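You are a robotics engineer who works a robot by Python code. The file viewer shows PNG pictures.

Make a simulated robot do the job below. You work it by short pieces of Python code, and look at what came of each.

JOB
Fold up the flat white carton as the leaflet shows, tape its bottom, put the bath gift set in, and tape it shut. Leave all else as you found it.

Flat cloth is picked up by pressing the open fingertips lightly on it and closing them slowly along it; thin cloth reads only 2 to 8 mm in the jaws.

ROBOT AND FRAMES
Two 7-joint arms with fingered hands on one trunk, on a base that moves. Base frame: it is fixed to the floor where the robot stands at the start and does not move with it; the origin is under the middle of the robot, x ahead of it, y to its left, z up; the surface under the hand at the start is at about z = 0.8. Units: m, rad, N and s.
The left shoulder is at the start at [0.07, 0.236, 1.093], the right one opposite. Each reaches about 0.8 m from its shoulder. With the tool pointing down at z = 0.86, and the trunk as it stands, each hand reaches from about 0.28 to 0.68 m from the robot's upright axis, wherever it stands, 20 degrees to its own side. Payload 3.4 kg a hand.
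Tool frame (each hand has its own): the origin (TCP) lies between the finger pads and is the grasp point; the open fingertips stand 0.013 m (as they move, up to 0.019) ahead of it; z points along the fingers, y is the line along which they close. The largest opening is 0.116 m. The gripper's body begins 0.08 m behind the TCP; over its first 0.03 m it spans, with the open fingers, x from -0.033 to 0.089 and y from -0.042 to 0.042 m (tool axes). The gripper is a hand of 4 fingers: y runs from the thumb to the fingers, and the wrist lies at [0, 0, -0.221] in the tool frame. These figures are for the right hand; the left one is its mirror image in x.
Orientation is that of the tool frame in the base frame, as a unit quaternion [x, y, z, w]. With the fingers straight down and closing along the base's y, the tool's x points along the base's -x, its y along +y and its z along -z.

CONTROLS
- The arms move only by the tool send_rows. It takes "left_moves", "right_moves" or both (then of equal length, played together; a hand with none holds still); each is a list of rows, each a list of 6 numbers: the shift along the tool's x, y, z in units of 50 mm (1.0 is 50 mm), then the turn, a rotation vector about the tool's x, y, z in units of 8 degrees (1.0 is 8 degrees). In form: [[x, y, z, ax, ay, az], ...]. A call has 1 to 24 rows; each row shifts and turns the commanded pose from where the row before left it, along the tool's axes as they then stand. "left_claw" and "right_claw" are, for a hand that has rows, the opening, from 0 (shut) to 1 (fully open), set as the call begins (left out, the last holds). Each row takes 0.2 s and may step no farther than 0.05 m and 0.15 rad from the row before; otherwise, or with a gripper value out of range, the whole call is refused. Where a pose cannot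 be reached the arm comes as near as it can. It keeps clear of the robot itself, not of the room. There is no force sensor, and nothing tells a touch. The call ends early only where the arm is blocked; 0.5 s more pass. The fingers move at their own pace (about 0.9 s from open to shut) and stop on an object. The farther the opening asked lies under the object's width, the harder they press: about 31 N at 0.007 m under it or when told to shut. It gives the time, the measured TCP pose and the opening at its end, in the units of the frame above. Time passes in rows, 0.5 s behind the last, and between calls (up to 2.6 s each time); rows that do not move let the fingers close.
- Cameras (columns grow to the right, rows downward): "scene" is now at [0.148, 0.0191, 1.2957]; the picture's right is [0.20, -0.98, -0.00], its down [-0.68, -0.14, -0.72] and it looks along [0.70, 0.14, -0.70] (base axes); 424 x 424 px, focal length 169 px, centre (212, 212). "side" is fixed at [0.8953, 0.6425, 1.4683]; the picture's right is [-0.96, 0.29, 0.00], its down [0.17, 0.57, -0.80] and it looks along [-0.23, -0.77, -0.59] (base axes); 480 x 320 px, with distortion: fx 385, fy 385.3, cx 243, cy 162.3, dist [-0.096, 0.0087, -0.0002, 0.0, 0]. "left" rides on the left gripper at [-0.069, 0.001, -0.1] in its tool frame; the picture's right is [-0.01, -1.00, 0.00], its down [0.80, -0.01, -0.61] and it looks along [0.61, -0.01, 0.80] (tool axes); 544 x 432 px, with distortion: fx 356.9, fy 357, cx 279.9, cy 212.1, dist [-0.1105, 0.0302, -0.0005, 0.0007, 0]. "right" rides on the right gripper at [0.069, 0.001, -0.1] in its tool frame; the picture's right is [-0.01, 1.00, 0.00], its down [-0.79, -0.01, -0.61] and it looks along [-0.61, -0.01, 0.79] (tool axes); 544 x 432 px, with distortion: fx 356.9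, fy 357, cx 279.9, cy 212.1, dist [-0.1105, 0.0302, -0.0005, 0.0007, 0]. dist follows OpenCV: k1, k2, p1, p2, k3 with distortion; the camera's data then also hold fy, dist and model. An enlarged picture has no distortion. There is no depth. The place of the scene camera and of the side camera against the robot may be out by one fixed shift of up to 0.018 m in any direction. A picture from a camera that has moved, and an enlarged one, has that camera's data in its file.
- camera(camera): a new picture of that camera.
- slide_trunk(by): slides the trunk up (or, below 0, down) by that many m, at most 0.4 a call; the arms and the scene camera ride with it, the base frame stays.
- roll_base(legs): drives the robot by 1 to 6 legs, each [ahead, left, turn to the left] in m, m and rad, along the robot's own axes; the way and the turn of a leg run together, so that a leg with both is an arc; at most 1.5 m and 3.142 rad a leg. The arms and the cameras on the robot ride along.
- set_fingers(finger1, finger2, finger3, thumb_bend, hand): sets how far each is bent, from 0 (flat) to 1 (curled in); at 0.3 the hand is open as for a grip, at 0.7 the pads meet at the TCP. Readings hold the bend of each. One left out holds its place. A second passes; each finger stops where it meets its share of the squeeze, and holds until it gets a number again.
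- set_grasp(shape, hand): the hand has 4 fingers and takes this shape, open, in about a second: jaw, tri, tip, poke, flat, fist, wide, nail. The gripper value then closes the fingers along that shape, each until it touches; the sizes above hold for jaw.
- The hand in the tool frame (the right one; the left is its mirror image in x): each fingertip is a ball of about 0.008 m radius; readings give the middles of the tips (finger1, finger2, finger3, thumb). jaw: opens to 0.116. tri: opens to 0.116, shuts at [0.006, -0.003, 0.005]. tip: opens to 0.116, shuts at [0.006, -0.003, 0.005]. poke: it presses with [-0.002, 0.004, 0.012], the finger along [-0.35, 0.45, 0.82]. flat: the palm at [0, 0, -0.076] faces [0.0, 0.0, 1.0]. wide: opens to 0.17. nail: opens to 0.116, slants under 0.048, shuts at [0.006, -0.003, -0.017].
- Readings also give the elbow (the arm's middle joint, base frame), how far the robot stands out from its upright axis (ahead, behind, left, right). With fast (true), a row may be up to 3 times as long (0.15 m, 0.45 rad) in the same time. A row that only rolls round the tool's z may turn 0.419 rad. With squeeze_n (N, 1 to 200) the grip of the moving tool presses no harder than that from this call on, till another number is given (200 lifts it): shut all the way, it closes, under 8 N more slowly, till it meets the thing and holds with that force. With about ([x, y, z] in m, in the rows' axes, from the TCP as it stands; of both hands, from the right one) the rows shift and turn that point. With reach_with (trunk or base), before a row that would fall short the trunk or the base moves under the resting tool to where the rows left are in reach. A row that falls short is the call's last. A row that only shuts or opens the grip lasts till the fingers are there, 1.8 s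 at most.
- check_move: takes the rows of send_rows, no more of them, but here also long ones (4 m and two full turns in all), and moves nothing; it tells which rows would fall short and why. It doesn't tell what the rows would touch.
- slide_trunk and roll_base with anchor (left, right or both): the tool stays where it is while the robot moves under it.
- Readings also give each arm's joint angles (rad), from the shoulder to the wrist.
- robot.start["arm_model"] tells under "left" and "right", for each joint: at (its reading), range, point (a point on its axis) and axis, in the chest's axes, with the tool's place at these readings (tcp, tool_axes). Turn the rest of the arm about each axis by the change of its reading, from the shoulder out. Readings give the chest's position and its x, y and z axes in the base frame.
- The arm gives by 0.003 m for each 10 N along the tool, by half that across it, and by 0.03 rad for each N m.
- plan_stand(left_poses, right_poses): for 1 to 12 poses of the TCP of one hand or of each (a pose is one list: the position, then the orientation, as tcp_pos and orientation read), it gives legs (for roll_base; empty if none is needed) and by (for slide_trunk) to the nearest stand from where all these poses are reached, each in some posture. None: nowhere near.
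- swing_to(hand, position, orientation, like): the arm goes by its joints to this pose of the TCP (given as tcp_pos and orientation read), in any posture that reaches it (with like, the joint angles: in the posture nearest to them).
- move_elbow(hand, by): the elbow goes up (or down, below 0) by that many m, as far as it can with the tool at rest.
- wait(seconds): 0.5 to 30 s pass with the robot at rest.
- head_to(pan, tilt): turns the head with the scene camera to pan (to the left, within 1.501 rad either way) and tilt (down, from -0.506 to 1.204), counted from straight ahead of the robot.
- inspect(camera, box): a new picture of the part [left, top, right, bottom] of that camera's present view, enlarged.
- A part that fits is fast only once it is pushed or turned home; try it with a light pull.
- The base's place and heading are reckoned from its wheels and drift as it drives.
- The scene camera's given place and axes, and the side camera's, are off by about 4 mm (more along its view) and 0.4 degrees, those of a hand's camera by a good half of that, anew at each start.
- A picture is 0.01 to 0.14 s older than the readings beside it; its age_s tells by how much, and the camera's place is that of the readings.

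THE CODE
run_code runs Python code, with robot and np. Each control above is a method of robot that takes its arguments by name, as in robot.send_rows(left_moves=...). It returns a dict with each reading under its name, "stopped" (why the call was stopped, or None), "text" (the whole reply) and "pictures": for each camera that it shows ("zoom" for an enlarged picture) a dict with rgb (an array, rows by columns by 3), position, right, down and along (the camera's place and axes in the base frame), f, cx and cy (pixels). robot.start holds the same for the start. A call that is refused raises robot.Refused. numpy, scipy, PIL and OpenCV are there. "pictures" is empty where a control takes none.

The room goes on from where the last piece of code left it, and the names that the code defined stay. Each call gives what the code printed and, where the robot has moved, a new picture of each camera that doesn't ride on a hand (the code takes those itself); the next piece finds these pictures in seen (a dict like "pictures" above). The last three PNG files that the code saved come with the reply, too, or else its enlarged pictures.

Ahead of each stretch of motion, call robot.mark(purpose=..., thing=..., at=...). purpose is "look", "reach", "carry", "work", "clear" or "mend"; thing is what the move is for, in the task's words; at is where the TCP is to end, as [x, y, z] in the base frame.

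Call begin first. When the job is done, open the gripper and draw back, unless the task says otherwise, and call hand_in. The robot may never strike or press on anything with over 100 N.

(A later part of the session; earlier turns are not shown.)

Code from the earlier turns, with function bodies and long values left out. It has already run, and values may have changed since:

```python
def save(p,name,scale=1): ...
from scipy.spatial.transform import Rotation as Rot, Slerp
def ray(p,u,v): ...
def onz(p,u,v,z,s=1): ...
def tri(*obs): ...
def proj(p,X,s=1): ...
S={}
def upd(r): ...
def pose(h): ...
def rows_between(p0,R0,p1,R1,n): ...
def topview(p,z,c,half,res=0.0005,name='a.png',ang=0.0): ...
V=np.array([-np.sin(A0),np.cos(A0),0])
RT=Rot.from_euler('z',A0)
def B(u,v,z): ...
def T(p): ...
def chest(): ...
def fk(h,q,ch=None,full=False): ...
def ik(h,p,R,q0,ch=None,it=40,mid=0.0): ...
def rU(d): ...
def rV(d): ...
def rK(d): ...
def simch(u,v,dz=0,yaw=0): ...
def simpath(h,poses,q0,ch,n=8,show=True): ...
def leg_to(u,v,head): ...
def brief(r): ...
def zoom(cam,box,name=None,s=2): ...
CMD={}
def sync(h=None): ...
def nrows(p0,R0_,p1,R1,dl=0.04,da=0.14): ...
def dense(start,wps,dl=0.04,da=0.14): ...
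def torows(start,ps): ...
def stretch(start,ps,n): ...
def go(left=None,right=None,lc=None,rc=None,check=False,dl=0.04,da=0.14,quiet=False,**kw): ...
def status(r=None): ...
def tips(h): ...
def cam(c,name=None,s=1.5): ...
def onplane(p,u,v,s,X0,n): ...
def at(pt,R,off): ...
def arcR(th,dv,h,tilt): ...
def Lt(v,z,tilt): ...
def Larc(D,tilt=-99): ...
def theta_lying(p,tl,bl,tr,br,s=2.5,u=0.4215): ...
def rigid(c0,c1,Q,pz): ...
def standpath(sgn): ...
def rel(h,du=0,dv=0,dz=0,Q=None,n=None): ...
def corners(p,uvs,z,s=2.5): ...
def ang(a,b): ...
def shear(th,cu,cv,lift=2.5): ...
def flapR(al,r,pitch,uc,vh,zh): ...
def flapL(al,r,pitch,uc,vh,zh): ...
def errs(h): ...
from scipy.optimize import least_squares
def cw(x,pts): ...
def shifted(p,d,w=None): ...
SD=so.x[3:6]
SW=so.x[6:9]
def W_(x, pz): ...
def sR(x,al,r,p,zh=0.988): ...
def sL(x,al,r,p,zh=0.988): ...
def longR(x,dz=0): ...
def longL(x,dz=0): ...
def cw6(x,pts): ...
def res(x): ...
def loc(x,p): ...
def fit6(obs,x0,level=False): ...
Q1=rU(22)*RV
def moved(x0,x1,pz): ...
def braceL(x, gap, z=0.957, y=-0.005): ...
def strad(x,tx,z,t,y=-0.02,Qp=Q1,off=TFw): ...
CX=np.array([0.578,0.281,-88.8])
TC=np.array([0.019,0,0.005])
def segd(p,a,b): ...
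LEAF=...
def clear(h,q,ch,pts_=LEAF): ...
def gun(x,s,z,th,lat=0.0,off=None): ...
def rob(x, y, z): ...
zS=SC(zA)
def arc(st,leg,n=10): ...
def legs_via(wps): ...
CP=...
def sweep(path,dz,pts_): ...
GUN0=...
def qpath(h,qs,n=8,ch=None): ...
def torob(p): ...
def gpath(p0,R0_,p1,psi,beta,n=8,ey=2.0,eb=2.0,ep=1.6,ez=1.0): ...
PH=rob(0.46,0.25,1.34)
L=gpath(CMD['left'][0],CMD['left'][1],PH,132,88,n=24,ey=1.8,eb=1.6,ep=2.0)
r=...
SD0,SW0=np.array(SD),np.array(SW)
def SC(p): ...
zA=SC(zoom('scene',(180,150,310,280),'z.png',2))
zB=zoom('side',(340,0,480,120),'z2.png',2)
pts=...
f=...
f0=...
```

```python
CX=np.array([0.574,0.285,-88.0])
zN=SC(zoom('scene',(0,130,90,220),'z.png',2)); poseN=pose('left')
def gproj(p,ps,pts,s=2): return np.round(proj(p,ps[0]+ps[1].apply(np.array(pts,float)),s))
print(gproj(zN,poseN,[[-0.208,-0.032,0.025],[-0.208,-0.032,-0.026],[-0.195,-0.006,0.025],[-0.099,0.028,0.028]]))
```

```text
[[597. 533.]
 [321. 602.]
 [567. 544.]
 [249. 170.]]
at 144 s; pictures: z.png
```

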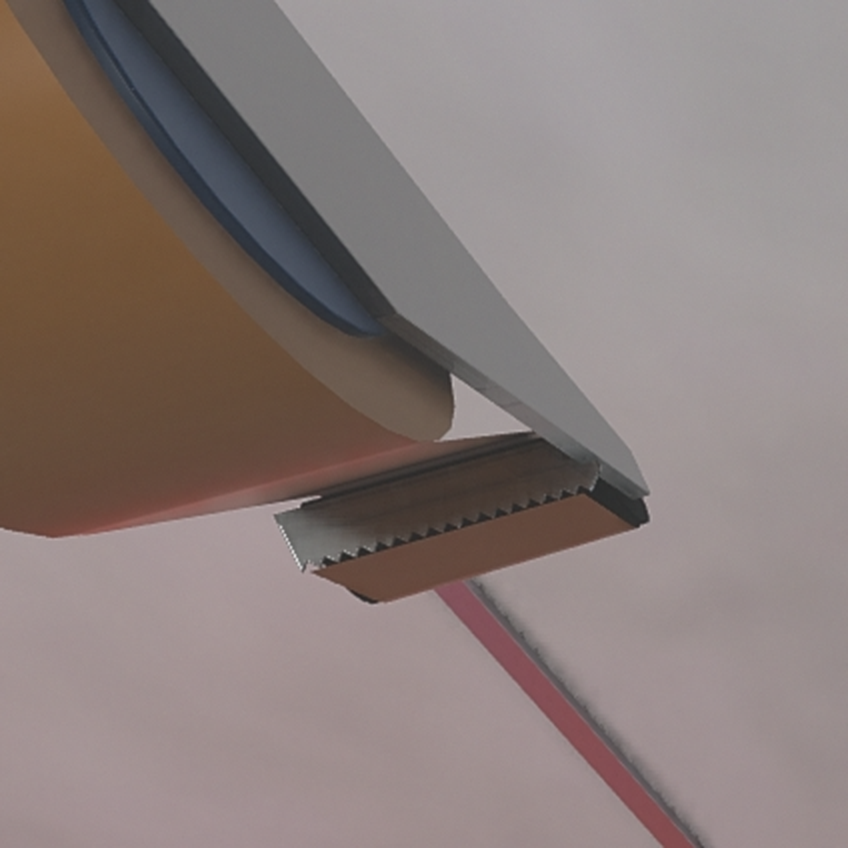

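```python
L=[gun(CX,-0.15,1.07,-10,lat=-0.17)]
Rr=[strad(CX,0,1.13,0,0.04,Q1,TC),strad(CX,0,1.075,0,0.07,Q1,TC)]
simpath('left',L,S['left_joint angles'],chest());simpath('right',Rr,S['right_joint angles'],chest())
go(left=L,right=Rr,check=True)
robot.mark(purpose='reach',thing='carton bottom long flaps',at=Rr[-1][0].tolist())
go(left=L,right=Rr,rc=0.66)
pr=cam('right','r.png',1.5)
print(tips('right'))
ps=cam('side');c=proj(ps,pose('left')[0]+pose('left')[1].apply([-0.19,-0.02,0]))[0];print(c)
zM=zoom('side',(c[0]-60,c[1]-60,c[0]+60,c[1]+60),'z2.png',2); poseM=pose('left')
```

```text
left [0.3501 0.4503 1.2713] q [ 1.57  1.21 -1.22  2.1  -0.06  0.91  0.21] err 0.000 elbow [0.1  0.83 1.18]
right [0.6297 0.2869 1.1418] q [ 2.01  0.63 -1.61  1.51 -1.57  1.64  2.66] err 0.000 elbow [0.41 0.02 1.27]
right [0.6597 0.288  1.0868] q [ 1.91  0.62 -1.66  1.46 -1.64  1.52  2.63] err 0.000 elbow [0.42 0.03 1.24]
8 rows: every row is in reach
left fingertips at the last pose, as now bent (base frame): [[0.418, 0.371, 1.25], [0.411, 0.372, 1.287], [0.44, 0.367, 1.292], [0.447, 0.366, 1.255]]
right fingertips at the last pose, as now bent (base frame): [[0.696, 0.215, 1.076], [0.731, 0.209, 1.09], [0.711, 0.09, 1.09], [0.676, 0.096, 1.076]]
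t 146.5 stopped None
left [0.3472 0.4504 1.271 ] err mm [-2.9  0.1 -0.3] deg [-0.2  0.1  0.1] gap 0.0182 bend [0.65, 0.65, 0.66, 0.64] q [ 1.55  1.22 -1.19  2.12 -0.06  0.9   0.21] elb [0.09 0.83 1.18]
right [0.6587 0.2864 1.0882] err mm [-1.  -1.5  1.4] deg [0.1 0.  0.1] gap 0.0754 bend [0.44, 0.44, 0.44, 0.44] q [ 1.9   0.63 -1.63  1.49 -1.66  1.54  2.64] elb [0.42 0.03 1.24]
[[0.6411 0.3313 1.077 ]
 [0.6759 0.3337 1.0919]
 [0.6795 0.2415 1.0911]
 [0.6443 0.2411 1.0763]]
[462.4245 215.6181]
Traceback (most recent call last):
  File "code94", line 11, in <module>
    zM=zoom('side',(c[0]-60,c[1]-60,c[0]+60,c[1]+60),'z2.png',2); poseM=pose('left')
  File "code17", line 3, in zoom
    p=robot.inspect(camera=cam,box=[int(x) for x in box])['pictures']['zoom']
      ~~~~~~~~~~~~~^^^^^^^^^^^^^^^^^^^^^^^^^^^^^^^^^^^^^^
Refused: 522 is not a number from 0 to 480
at 147 s; pictures: scene, side, r.png
```

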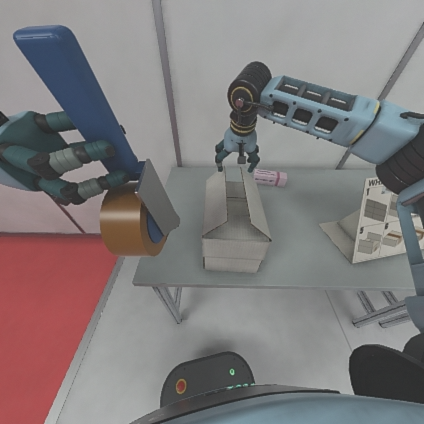

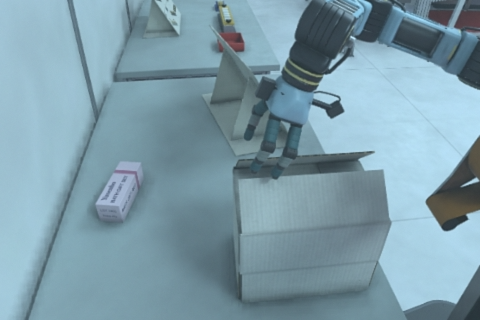

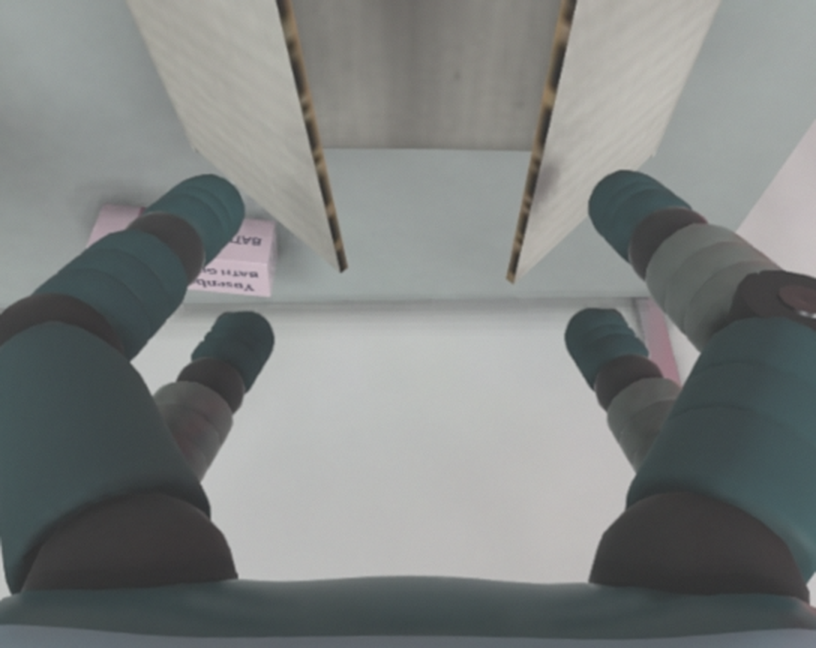

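```python
zM=zoom('side',(390,160,480,250),'z2.png',2); poseM=pose('left')
print(gproj(zM,poseM,[[-0.208,-0.032,0.025],[-0.208,-0.032,-0.026],[-0.195,-0.006,-0.026]]))
zT=zoom('side',(230,110,320,190),'z.png',2)
print(np.round(proj(zT,[B(*t) for t in tips('right')],2)))
for a,z in [((345,270),1.057),((511,282),1.058),((283,5),1.057),((570,5),1.058),((190,148),0.992),((660,152),0.992)]: print(T(onz(pr,*a,z,1.5)))
zN2=SC(zoom('scene',(120,170,200,250),'a.png',2))
print(gproj(zN2,poseM,[[-0.208,-0.032,0.025],[-0.208,-0.032,-0.026],[-0.195,-0.006,0.025]]))
```

```text
[[576. 369.]
 [716. 547.]
 [861. 505.]]
[[545. 553.]
 [379. 512.]
 [308. 260.]
 [461. 306.]]
[0.6931 0.2645 1.057 ]
[0.6972 0.3174 1.058 ]
[0.609  0.2605 1.057 ]
[0.6072 0.3133 1.058 ]
[0.7015 0.1971 0.992 ]
[0.6991 0.3849 0.992 ]
[[575. 577.]
 [335. 571.]
 [543. 657.]]
at 147 s; pictures: z2.png, z.png, a.png
```

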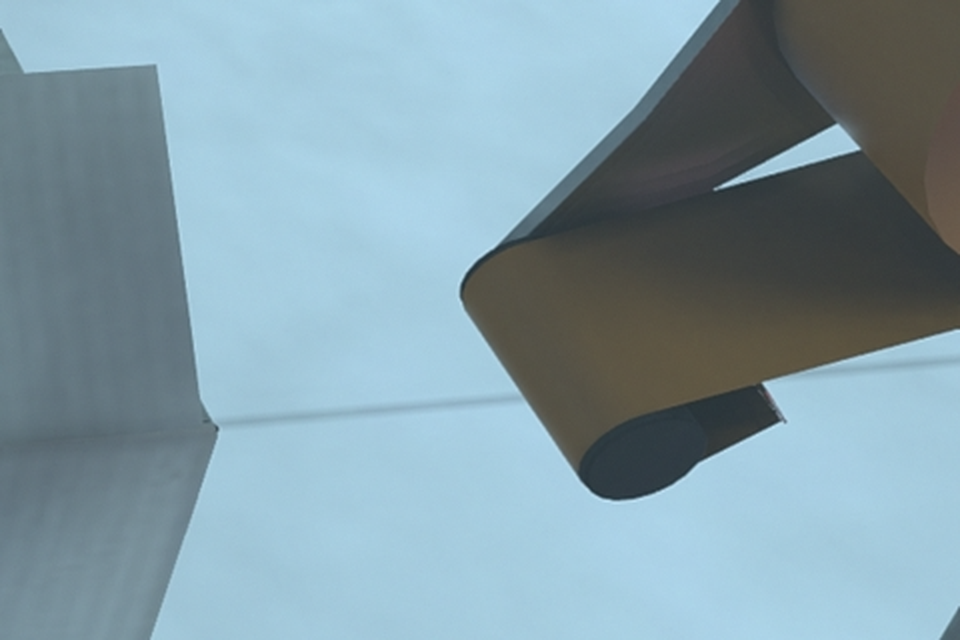

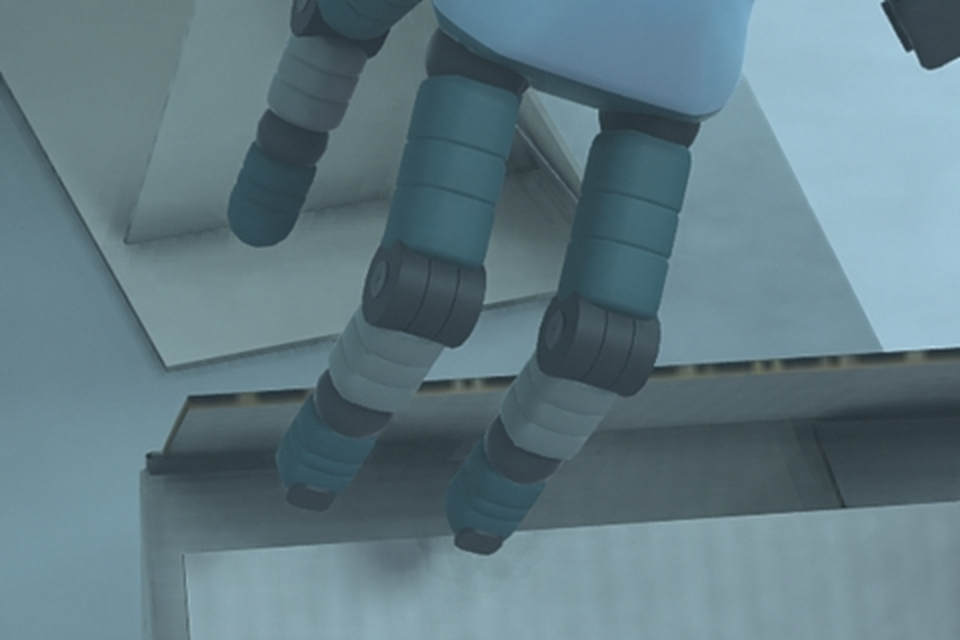

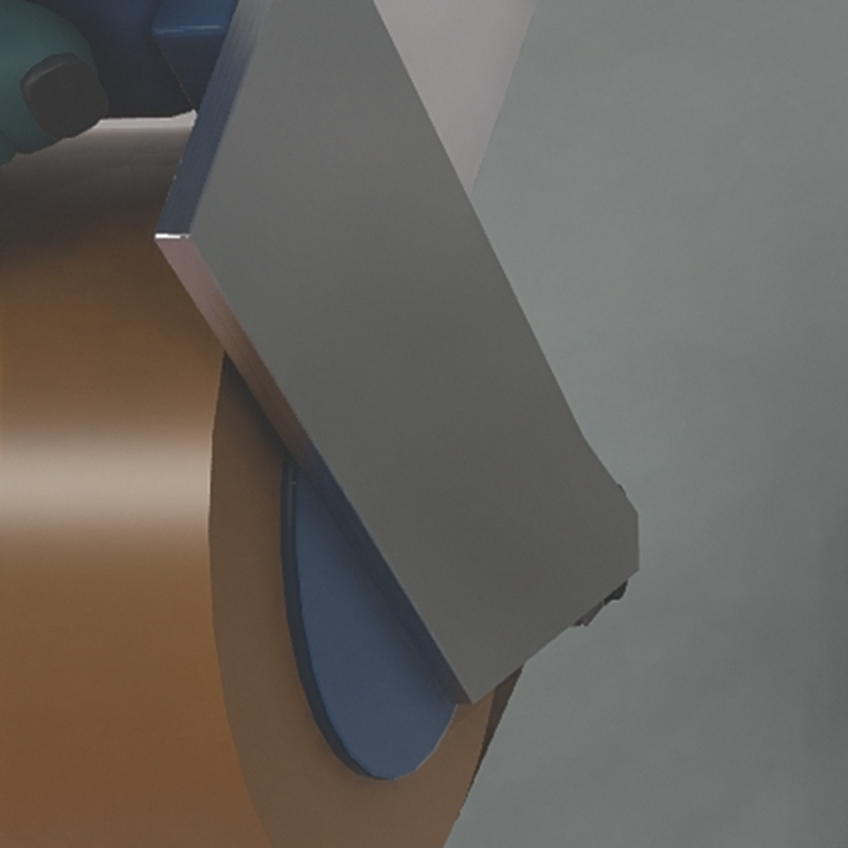

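```python
tR=[B(*t) for t in tips('right')]
obsS=[(zT,tR[0],(487,508)),(zT,tR[1],(318,463)),(zT,tR[2],(263,210)),
      (zB,None,None)]
# earlier right-hand tips (before this move), rebuilt from their predicted pixels and depth
pe=B(0.4193,0.237,1.18)
def back(p,px,X):
    o,d=ray(p,(px[0]+.5)/2-.5,(px[1]+.5)/2-.5);return o+d*((X-o)@d)
obsS=obsS[:3]+[(zB,back(zB,(653,552),pe+B(0,0.03,0)),(632,527)),(zB,back(zB,(291,459),pe+B(0,0.0,0)),(270,430))]
obsS+=[(zM,B(0.4408,0.3716,0.9947),(216,428)),(zM,B(0.4464,0.3082,1.0586),(157,65)),(zT,B(0.697,0.3183,1.0587),(185,553)),(zT,B(0.695,0.2625,1.057),(188,398))]
def res(x): return np.r_[np.ravel([proj(shifted(p,x[:3],x[3:]),X,2)[0]-b for p,X,b in obsS]),x[3:]*600]
so=least_squares(res,np.zeros(6),x_scale=0.01,loss='soft_l1',f_scale=5);print(so.x,np.round(so.fun,1))
SSX=so.x.copy()
def SS(p): return shifted(p,SSX[:3],SSX[3:])
def gpt(x,ps,g): # g in gun axes (a,b,c-toward-plate) about the roller's centre
    Rg=Rot.from_rotvec(x[3:6]);return ps[0]+ps[1].apply(x[:3]+Rg.apply(np.array(g,float)))
def res2(x):
    hw=x[6];bl=x[7:9]
    o=[(SS(zM),poseM,(0,0,-hw),(643,452)),(SS(zM),poseM,(0,0,hw),(524,288)),(SS(zM),poseM,(*bl,-hw),(784,421)),(zN,poseN,(*bl,-hw),(305,572)),(zN,poseN,(*bl,hw),(593,489)),(zN2,poseM,(*bl,hw),(583,626))]
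    r=np.ravel([proj(p,gpt(x,ps,g),2)[0]-b for p,ps,g,b in o])
    h=x[:3]+Rot.from_rotvec(x[3:6]).apply([0.208,0.032,0])
    return np.r_[r,(h-[0,0.0015,0])*[800,2000,1500],(hw-0.026)*3000,(bl-[0.013,0.026])*2000,x[3:6]*30]
so=least_squares(res2,np.r_[-0.208,-0.032,0,0,0,0,0.026,0.013,0.026],x_scale=0.01);print(so.x,np.degrees(so.x[3:6]),np.round(so.fun,1))
```

```text
[-0.0093  0.0002 -0.0141  0.0052  0.016   0.0047] [ -2.3   0.6  -2.5   0.5 -10.7   2.2  -0.2   4.5  -1.5   4.    4.3  -3.5   3.9  -2.8  14.3  -2.1  -0.3  -0.8   3.1   9.6   2.8]
[-0.1995 -0.0343  0.0106 -0.0354  0.0394  0.0197  0.0248  0.013   0.0248] [-2.0302  2.2555  1.1285] [-0.2  6.  -1.1 -5.7  3.4  2.8  4.4 -6.2 -1.3  3.7 -1.  -0.5  6.1  0.3  1.8 -3.5  0.1 -2.5 -1.1  1.2  0.6]
at 147 s; pictures: none, as the robot has not moved
```

```python
GOFF=np.array([-0.202,-0.034,0.010]); GR=Rot.from_rotvec(np.radians([-1.5,2.2,0.8]))
def gun(x,s,z,th,lat=0.0):
    t=np.radians(th);Q=rK(x[2]+90)
    a=Q.apply(B(np.sin(t),0,np.cos(t)));b=Q.apply(B(-np.cos(t),0,np.sin(t)))
    R=Rot.from_matrix(np.c_[a,b,np.cross(a,b)])*GR.inv()
    return (cw(x,(lat,s,z))[0]-R.apply(GOFF),R)
CX=np.array([0.573,0.2855,-88.0])
robot.mark(purpose='work',thing='carton bottom long flaps',at=strad(CX,0,0.997,0,0.07,Q1,TC)[0].tolist())
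L=[gun(CX,-0.175,1.0,-16,lat=-0.07),gun(CX,-0.17,0.945,-18,lat=0)]
simpath('left',L,S['left_joint angles'],chest())
go(left=[(*gun(CX,-0.165,1.04,-13,lat=-0.125),2)],right=[(*strad(CX,0,1.052,0,0.07,Q1,TC),2)],quiet=True)
go(left=[(*L[0],3),(*L[1],3)],right=[(*strad(CX,0,1.005,0,0.07,Q1,TC),4),(*strad(CX,0,0.997,0,0.07,Q1,TC),2)],rc=0.34)
print(tips('right'))
pr=cam('right','r.png',1.5)
z=zoom('side',(220,110,480,320),'z2.png',2)
```

```text
left [0.3097 0.3477 1.1862] q [ 1.45  1.11 -1.34  2.44 -0.26  0.45  0.07] err 0.000 elbow [0.13 0.82 1.16]
left [0.3107 0.2777 1.1281] q [ 1.39  0.83 -1.54  2.41 -0.44  0.19 -0.01] err 0.000 elbow [0.19 0.79 1.13]
t 149.5 stopped None
left [0.3096 0.2768 1.128 ] err mm [-1.1 -1.  -0.1] deg [-0.1 -0.2 -0.2] gap 0.0182 bend [0.65, 0.65, 0.66, 0.64] q [ 1.38  0.83 -1.53  2.42 -0.48  0.18  0.02] elb [0.19 0.79 1.13]
right [0.657  0.2885 1.0134] err mm [-1.6 -0.   4.6] deg [ 0.1  0.  -0.1] gap 0.03 bend [0.68, 0.65, 0.65, 0.6] q [ 1.8   0.66 -1.72  1.57 -1.74  1.4   2.72] elb [0.42 0.02 1.21]
[[0.6397 0.3008 1.0055]
 [0.675  0.305  1.0188]
 [0.6755 0.2736 1.0184]
 [0.6418 0.2694 1.0046]]
at 149 s; pictures: scene, side, r.png, z2.png
```

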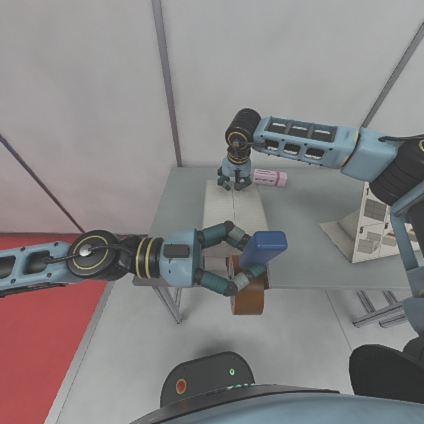

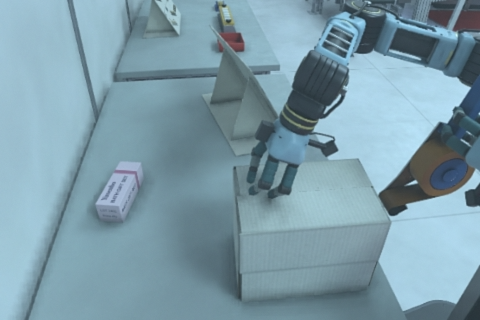

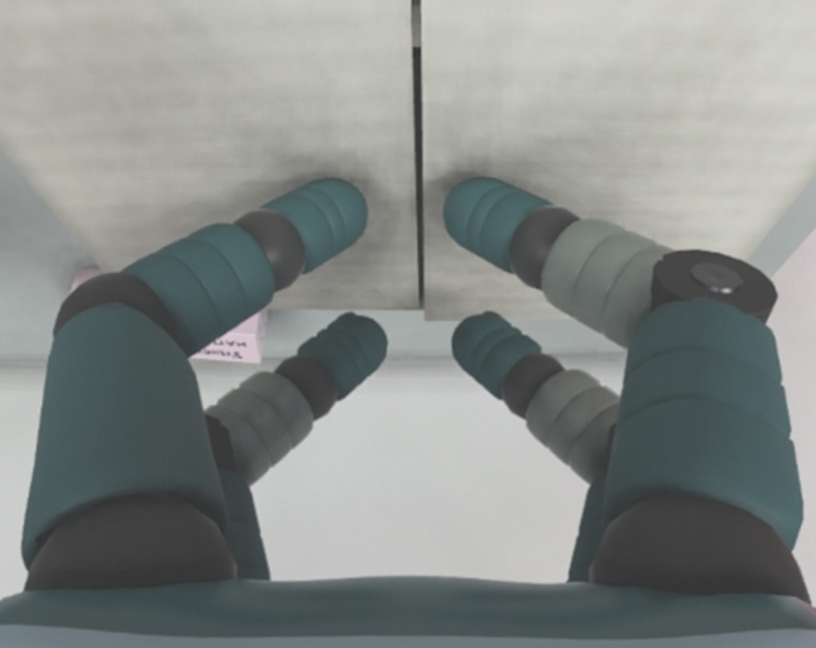

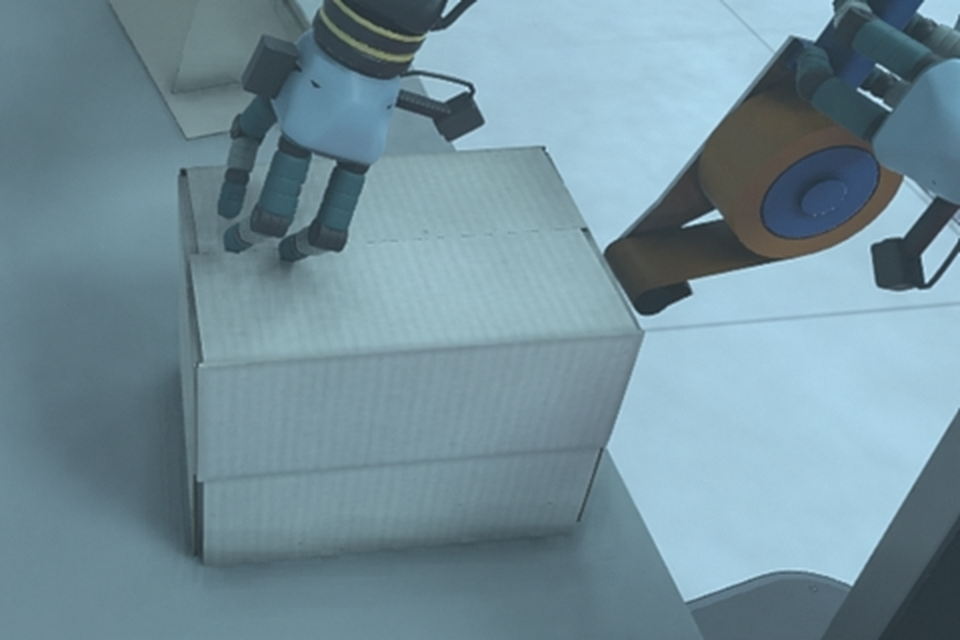

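```python
print('seam near end',T(onz(SS(z),583,231,0.994,2)),'far',T(onz(SS(z),190,255,0.996,2)))
def ft(h='left'):
    f=np.array(S[h+'_fingertips']);return 'pivot %.1f deg'%np.degrees(((f[1,1]+f[2,1])-(f[0,1]+f[3,1]))/2/0.038),f.tolist()
print(ft())
robot.mark(purpose='work',thing='tape on the carton bottom',at=gun(CX,-0.09,1.006,-12)[0].tolist())
go(left=[(*gun(CX,-0.15,0.938,-18),2),(*gun(CX,-0.139,0.938,-18),2)],right=[(*strad(CX,0,0.994,0,0.07,Q1,TC),4)])
print(ft());print(tips('right'))
z=zoom('side',(330,150,450,250),'z2.png',2)
zs=zoom('scene',(200,220,300,320),'z.png',2)
```

```text
seam near end [0.4451 0.2811 0.994 ] far [0.6994 0.2891 0.996 ]
('pivot -0.5 deg', [[-0.0195, 0.0161, 0.0048], [0.0188, 0.0159, 0.0043], [0.0191, -0.0144, 0.0037], [-0.0195, -0.014, 0.0035]])
t 151.0 stopped None
left [0.3386 0.2793 1.1201] err mm [-3.1  0.5 -1. ] deg [-0.   0.2 -0.3] gap 0.018 bend [0.65, 0.65, 0.66, 0.65] q [ 1.33  0.78 -1.49  2.3  -0.47  0.27 -0.01] elb [0.2  0.77 1.12]
right [0.6552 0.2881 1.0137] err mm [-3.5 -0.4  7.9] deg [ 0.2  0.  -0. ] gap 0.0351 bend [0.62, 0.58, 0.57, 0.59] q [ 1.8   0.66 -1.72  1.56 -1.74  1.4   2.72] elb [0.42 0.02 1.22]
('pivot -1.0 deg', [[-0.0195, 0.0161, 0.0048], [0.0188, 0.0159, 0.0043], [0.0191, -0.0151, 0.0037], [-0.0195, -0.014, 0.0035]])
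[[0.6379 0.3081 1.0039]
 [0.6727 0.3149 1.0173]
 [0.6746 0.2629 1.0175]
 [0.6407 0.2659 1.0044]]
at 151 s; pictures: scene, side, z2.png, z.png
```

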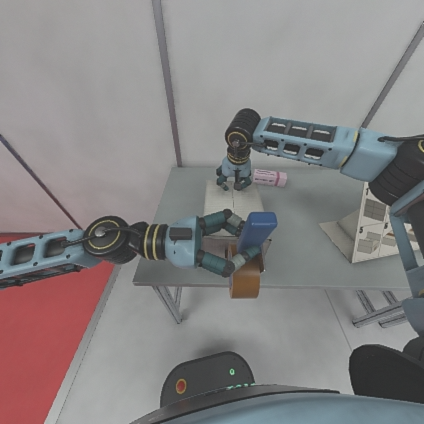

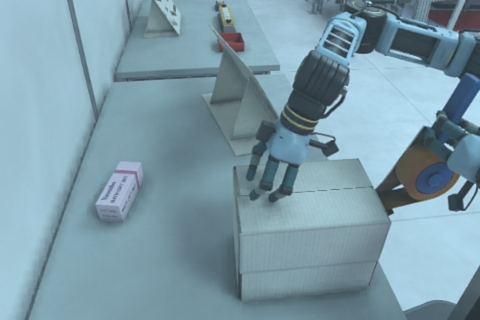

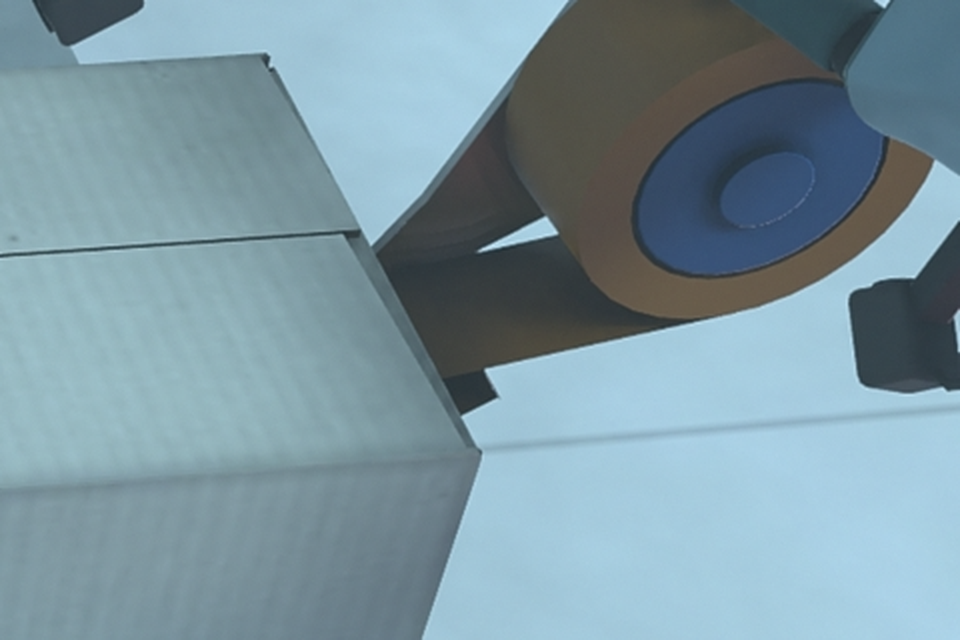

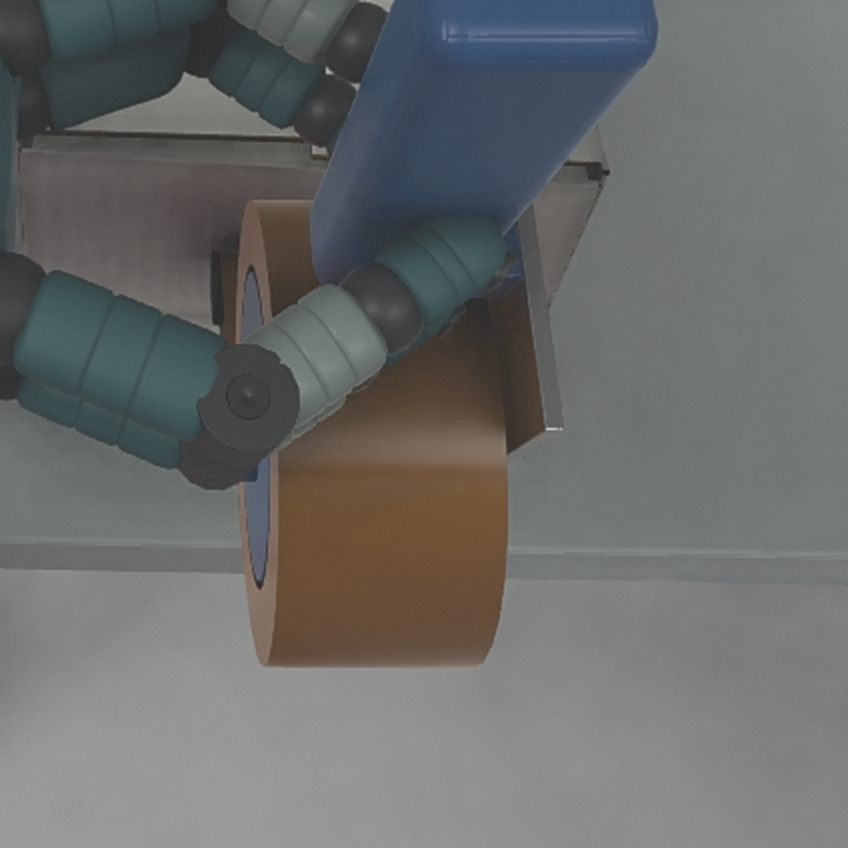

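```python
def gw(g,ps=None):
    ps=pose('left') if ps is None else ps
    return ps[0]+ps[1].apply(GOFF+GR.apply(np.array(g,float)))
BLo=(0.013,0.0248,-0.025)
print('pred blade',proj(SS(z),gw(BLo),2),T(gw(BLo)),'roller',T(gw((0,0,0))))
print('M pred',proj(SS(zM),gw(BLo,poseM),2),'obs 784 421')
print('obs blade',T(onplane(SS(z),497,398,2,gw(BLo),V)))
print('M obs',T(onplane(SS(zM),784,421,2,gw(BLo,poseM),V)),T(gw(BLo,poseM)))
print('wall corner',T(onz(SS(z),481,452,0.9947,2)),T(onz(SS(z),268,66,0.9947,2)))
print('roller open end in scene',proj(SC(zs),gw((0,0,-0.025)),2))
```

```text
pred blade [[475.1228 409.9381]] [0.4022 0.3047 0.9415] roller [0.4305 0.2805 0.9368]
M pred [[784.7241 434.2248]] obs 784 421
obs blade [0.3965 0.3047 0.9462]
M obs [0.3905 0.4675 1.0889] [0.3888 0.4675 1.0851]
wall corner [0.4423 0.3724 0.9947] [0.4415 0.1955 0.9947]
roller open end in scene [[211.9432 280.9597]]
at 151 s; pictures: none, as the robot has not moved
```

```python
L=[(*gun(CX,-0.138,0.986,-18),3),(*gun(CX,-0.136,0.999,-17),1),(*gun(CX,-0.130,1.004,-15),1),(*gun(CX,-0.118,1.005,-12),1),(*gun(CX,-0.10,1.006,-7),2)]
go(left=L,right=[(*strad(CX,0,0.9955,0,0.07,Q1,TC),8)])
print(ft())
z=zoom('side',(310,130,440,240),'z2.png',2)
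zs=zoom('scene',(190,195,290,295),'z.png',2)
print('pred',T(gw(BLo)),T(gw((0,0,-0.025))),proj(SS(z),[gw(BLo),gw((0,0,-0.025))],2))
```

```text
t 154.0 stopped None
left [0.4162 0.2817 1.2036] err mm [-1.   0.3  0.3] deg [ 0.1 -0.1  0.2] gap 0.0179 bend [0.65, 0.65, 0.66, 0.65] q [ 1.62  0.65 -1.48  1.99 -0.21  0.44  0.2 ] elb [0.23 0.76 1.18]
right [0.6553 0.2885 1.0139] err mm [-3.4  0.   6.6] deg [0.2 0.2 0.1] gap 0.035 bend [0.62, 0.58, 0.57, 0.59] q [ 1.8   0.66 -1.71  1.56 -1.74  1.4   2.71] elb [0.42 0.02 1.22]
('pivot -0.3 deg', [[-0.0195, 0.0161, 0.0048], [0.0188, 0.0159, 0.0043], [0.0191, -0.0151, 0.0037], [-0.0185, -0.0149, 0.0046]])
pred [0.4453 0.3067 1.0162] [0.4715 0.3078 1.0064] [[493.6632 329.9835]
 [407.3269 359.6005]]
at 154 s; pictures: scene, side, z2.png, z.png
```

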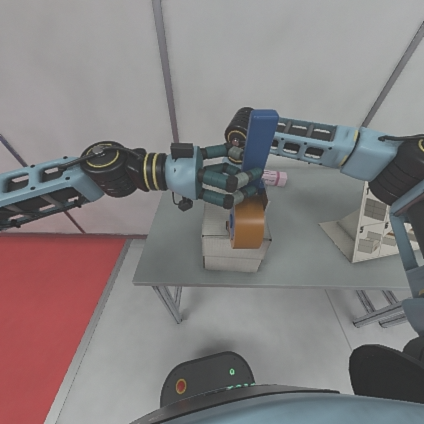

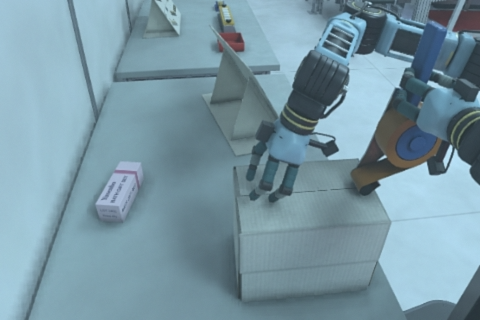

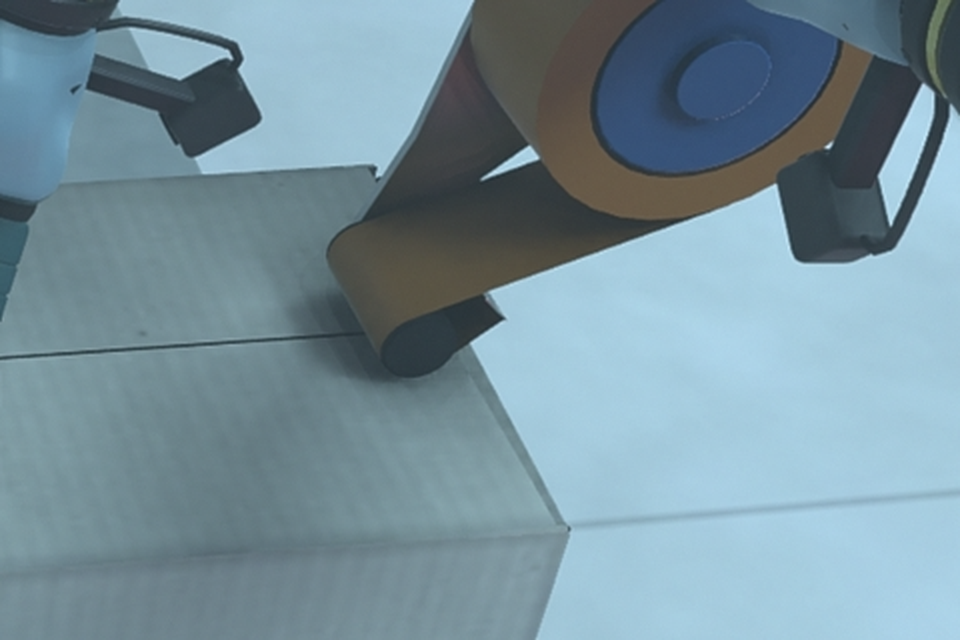

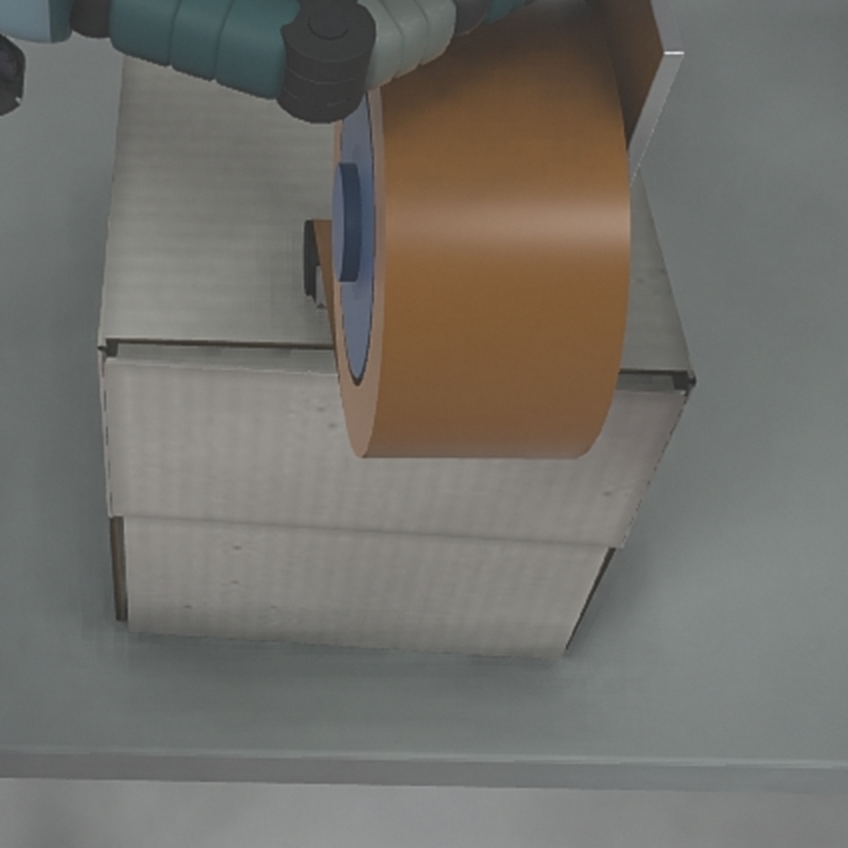

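```python
robot.mark(purpose='mend',thing='tape start on the near wall',at=gun(CX,-0.122,0.938,-30)[0].tolist())
L=[(*gun(CX,-0.125,1.013,-14),1),(*gun(CX,-0.152,1.005,-21),1),(*gun(CX,-0.155,0.945,-30),2),(*gun(CX,-0.145,0.938,-30),1),(*gun(CX,-0.122,0.938,-30),3)]
simpath('left',[l[:2] for l in L],S['left_joint angles'],chest(),n=3)
go(left=L)
print(ft())
z=zoom('side',(330,150,450,250),'z2.png',2)
zs=zoom('scene',(200,220,300,320),'z.png',2)
print('obs-free pred',T(gw(BLo)),T(gw((0,0,-0.025))),proj(SS(z),[gw(BLo),gw((0.109,0.06,-0.029))],2))
```

```text
left [0.3687 0.2797 1.2021] q [ 1.62  0.73 -1.47  2.17 -0.26  0.33  0.15] err 0.000 elbow [0.22 0.77 1.18]
left [0.3192 0.278  1.183 ] q [ 1.58  0.81 -1.49  2.38 -0.34  0.21  0.07] err 0.000 elbow [0.2  0.78 1.17]
left [0.2897 0.277  1.1049] q [ 1.3   0.85 -1.56  2.47 -0.55  0.14 -0.22] err 0.000 elbow [0.18 0.79 1.11]
left [0.2997 0.2773 1.0979] q [ 1.26  0.84 -1.54  2.43 -0.55  0.18 -0.24] err 0.000 elbow [0.18 0.79 1.1 ]
left [0.3226 0.2781 1.0979] q [ 1.24  0.81 -1.5   2.35 -0.54  0.23 -0.25] err 0.000 elbow [0.19 0.78 1.1 ]
Traceback (most recent call last):
  File "code101", line 5, in <module>
    go(left=L)
    ~~^^^^^^^^
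  File "code19", line 40, in go
    r=upd(robot.send_rows(**a,**kw))
          ~~~~~~~~~~~~~~~^^^^^^^^^^
Refused: row 2 steps farther than a row can; nothing moved
at 154 s; pictures: scene, side
```

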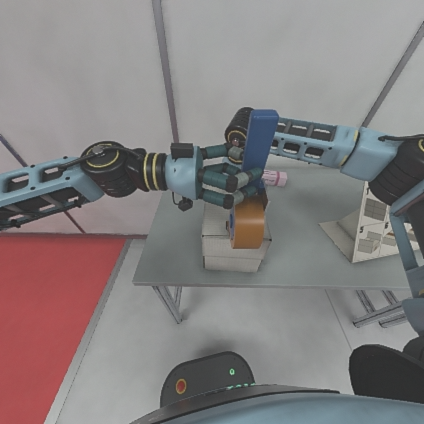

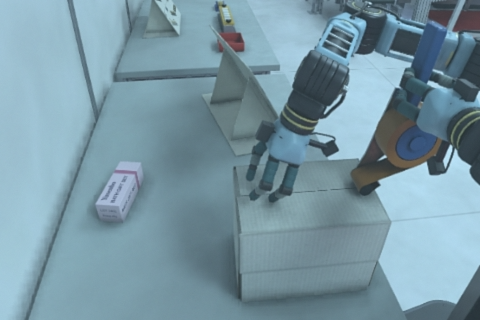

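```python
L=[(*gun(CX,-0.125,1.013,-14),2),(*gun(CX,-0.152,1.005,-21),2),(*gun(CX,-0.155,0.945,-30),2),(*gun(CX,-0.145,0.938,-30),1),(*gun(CX,-0.122,0.938,-30),3)]
go(left=L)
print(ft())
z=zoom('side',(330,150,450,250),'z2.png',2)
zs=zoom('scene',(200,220,300,320),'z.png',2)
print('obs-free pred',T(gw(BLo)),T(gw((0,0,-0.025))),proj(SS(z),[gw(BLo),gw((0.109,0.06,-0.029))],2))
```

```text
t 156.5 stopped None
left [0.3196 0.2779 1.0972] err mm [-3.1 -0.2 -0.7] deg [-0.1  1.2 -0.1] gap 0.0171 bend [0.63, 0.66, 0.65, 0.66] q [ 1.24  0.82 -1.5   2.37 -0.54  0.23 -0.23] elb [0.19 0.78 1.1 ]
right [0.6555 0.2885 1.014 ] err mm [-3.2 -0.   6.7] deg [0.2 0.  0.1] gap 0.035 bend [0.62, 0.58, 0.57, 0.59] q [ 1.8   0.65 -1.71  1.56 -1.74  1.4   2.71] elb [0.42 0.02 1.21]
('pivot -5.1 deg', [[-0.0188, 0.0186, 0.0038], [0.0197, 0.0154, 0.003], [0.0191, -0.0151, 0.0037], [-0.0206, -0.0116, 0.0036]])
obs-free pred [0.4158 0.3047 0.9341] [0.4437 0.3056 0.9346] [[426.5811 429.4441]
 [736.005  256.1764]]
at 157 s; pictures: scene, side, z2.png, z.png
```

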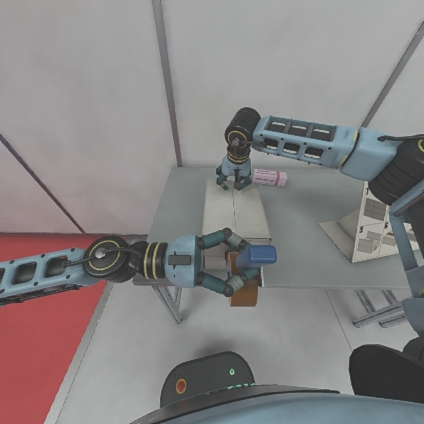

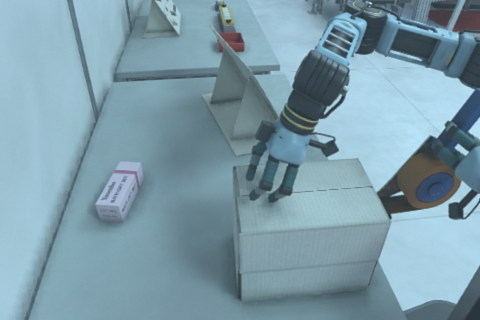

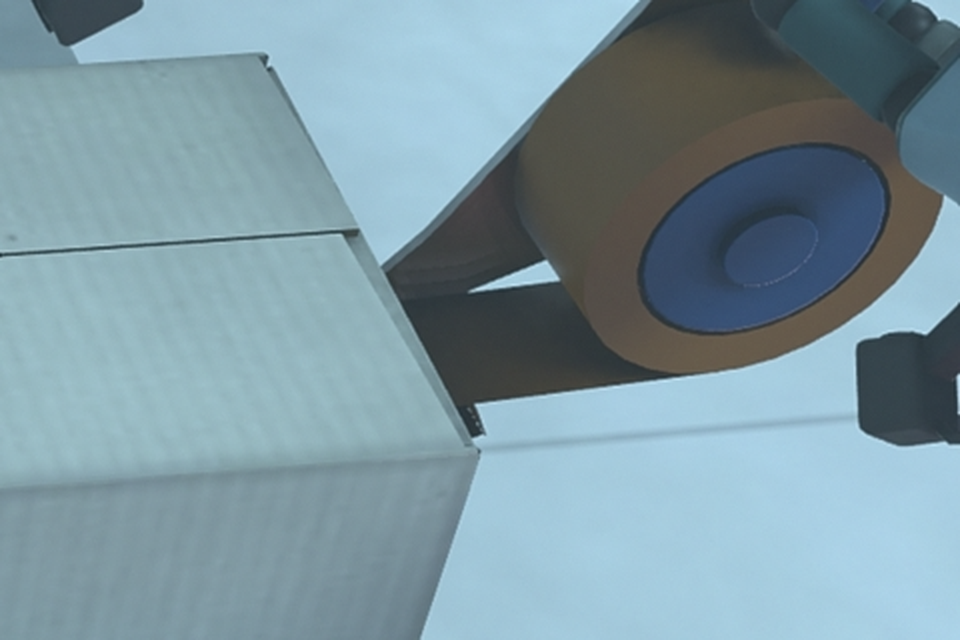

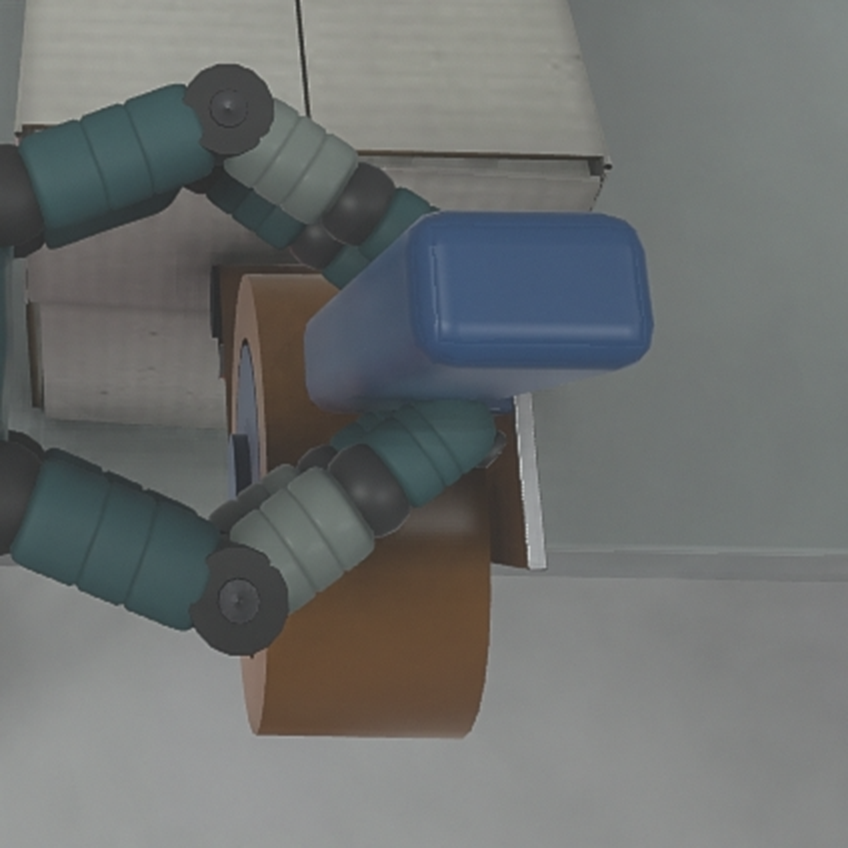

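```python
robot.mark(purpose='work',thing='tape on the carton bottom',at=gun(CX,-0.121,0.985,-28)[0].tolist())
go(left=[(*gun(CX,-0.121,0.985,-28),4)])
print(ft())
z=zoom('side',(330,150,450,250),'z2.png',2)
zs=zoom('scene',(205,225,265,285),'z.png',2)
```

```text
t 158.0 stopped None
left [0.3247 0.2783 1.1465] err mm [-4.6 -0.1 -2.7] deg [ 0.2  1.3 -0. ] gap 0.0171 bend [0.63, 0.66, 0.65, 0.66] q [ 1.44  0.81 -1.49  2.37 -0.47  0.22 -0.06] elb [0.2  0.78 1.14]
right [0.6562 0.2885 1.0138] err mm [-2.5  0.   6.5] deg [0.2 0.  0.1] gap 0.035 bend [0.62, 0.58, 0.57, 0.59] q [ 1.8   0.65 -1.71  1.56 -1.74  1.4   2.71] elb [0.42 0.02 1.21]
('pivot -5.7 deg', [[-0.0188, 0.0186, 0.0038], [0.0197, 0.0154, 0.003], [0.0191, -0.016, 0.0042], [-0.0206, -0.0116, 0.0036]])
at 158 s; pictures: scene, side, z2.png, z.png
```

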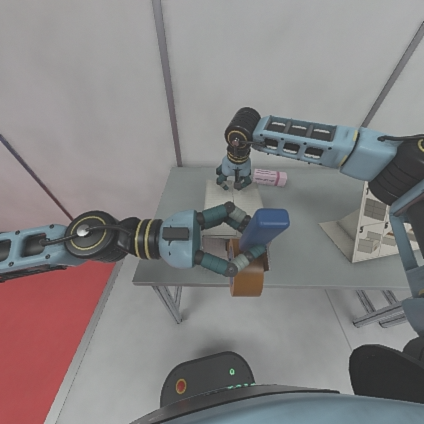

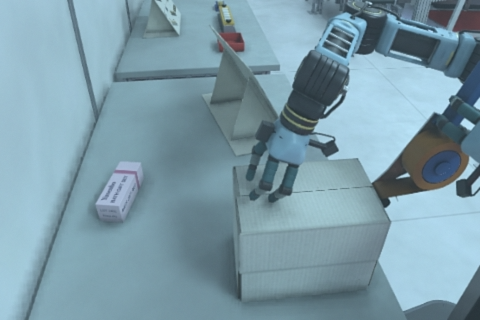

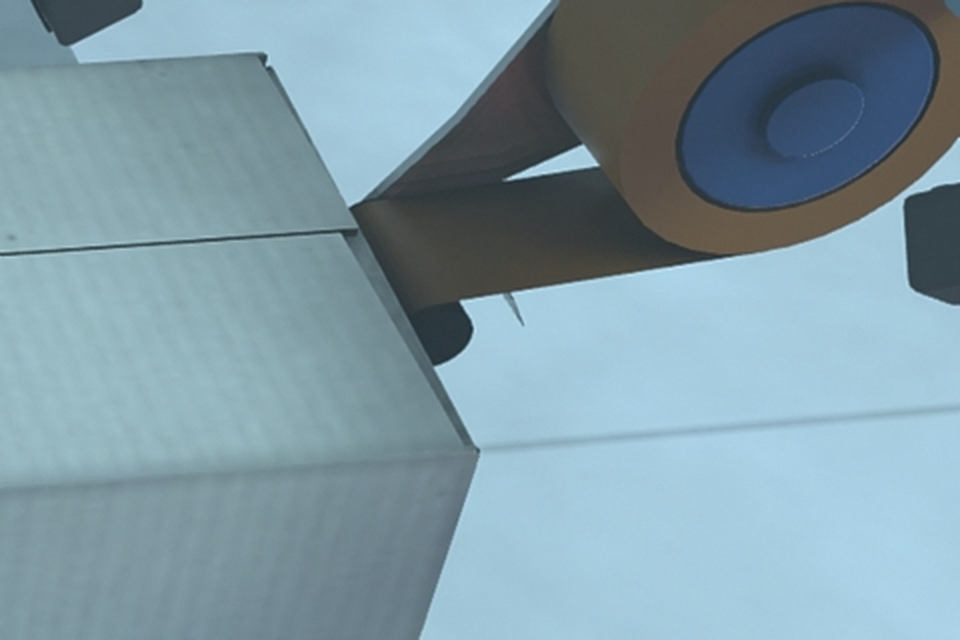

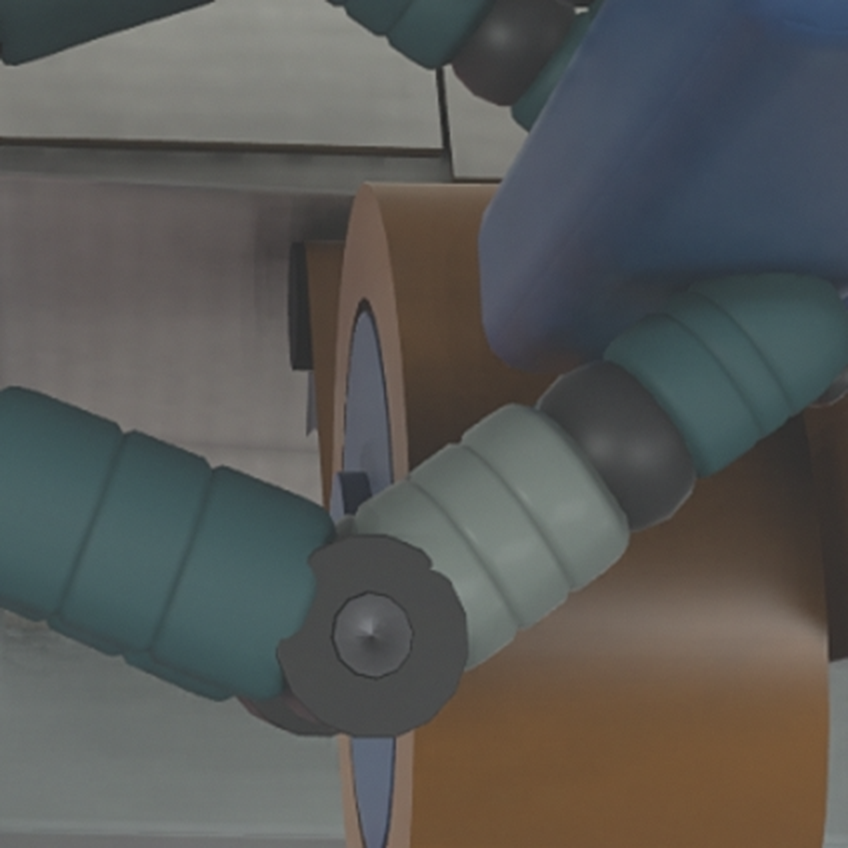

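```python
GOFF=np.array([-0.200,-0.034,0.010])
def gun2(x,s,z,th,dl,lat=0.0):
    p,R=gun(x,s,z,th,lat);return (p,gun(x,s,z,th-dl,lat)[1])
def locw(x,p): return (rK(x[2])*RT).inv().apply(np.array(p)-B(x[0],x[1],0))
def roller_obs(z,a,b,x=None):
    x=CX if x is None else x
    X0=cw(x,(-0.025,0,1))[0];n=cw(x,(1,0,0))[0]-cw(x,(0,0,0))[0]
    return np.round(locw(x,onplane(SS(z),a,b,2,X0,n)),4)
print('roller',roller_obs(z,433,333),'blade',roller_obs(z,524,326))
print(T(CMD['left'][0]),T(gun2(CX,-0.1455,0.975,-21,7)[0]))
L=[(*gun2(CX,-0.144,0.990,-20,7),2),(*gun2(CX,-0.140,0.998,-18.5,5.5),1),(*gun2(CX,-0.133,1.003,-17,4),1),(*gun2(CX,-0.124,1.004,-14.5,3),1),(*gun2(CX,-0.10,1.004,-8,2),3)]
go(left=L)
print(ft())
z=zoom('side',(320,140,420,230),'z2.png',2)
zs=zoom('scene',(190,195,290,295),'z.png',2)
```

```text
roller [-0.025  -0.148   0.9755] blade [-0.025  -0.1766  0.9756]
[0.3293 0.2784 1.1492] [0.3264 0.2783 1.1511]
t 160.2 stopped None
left [0.41   0.2814 1.202 ] err mm [-4.1 -0.   3.6] deg [-0.2  1.8 -0.5] gap 0.0176 bend [0.63, 0.67, 0.64, 0.66] q [ 1.59  0.65 -1.45  2.   -0.26  0.45  0.22] elb [0.23 0.76 1.17]
right [0.6559 0.2885 1.0139] err mm [-2.8  0.   6.6] deg [ 0.1 -0.1  0.1] gap 0.035 bend [0.62, 0.58, 0.57, 0.59] q [ 1.8   0.65 -1.72  1.55 -1.74  1.4   2.71] elb [0.43 0.02 1.21]
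('pivot -6.9 deg', [[-0.0184, 0.0189, 0.0035], [0.0191, 0.0135, 0.0037], [0.0187, -0.0159, 0.0036], [-0.0204, -0.0122, 0.0026]])
at 160 s; pictures: scene, side, z2.png, z.png
```

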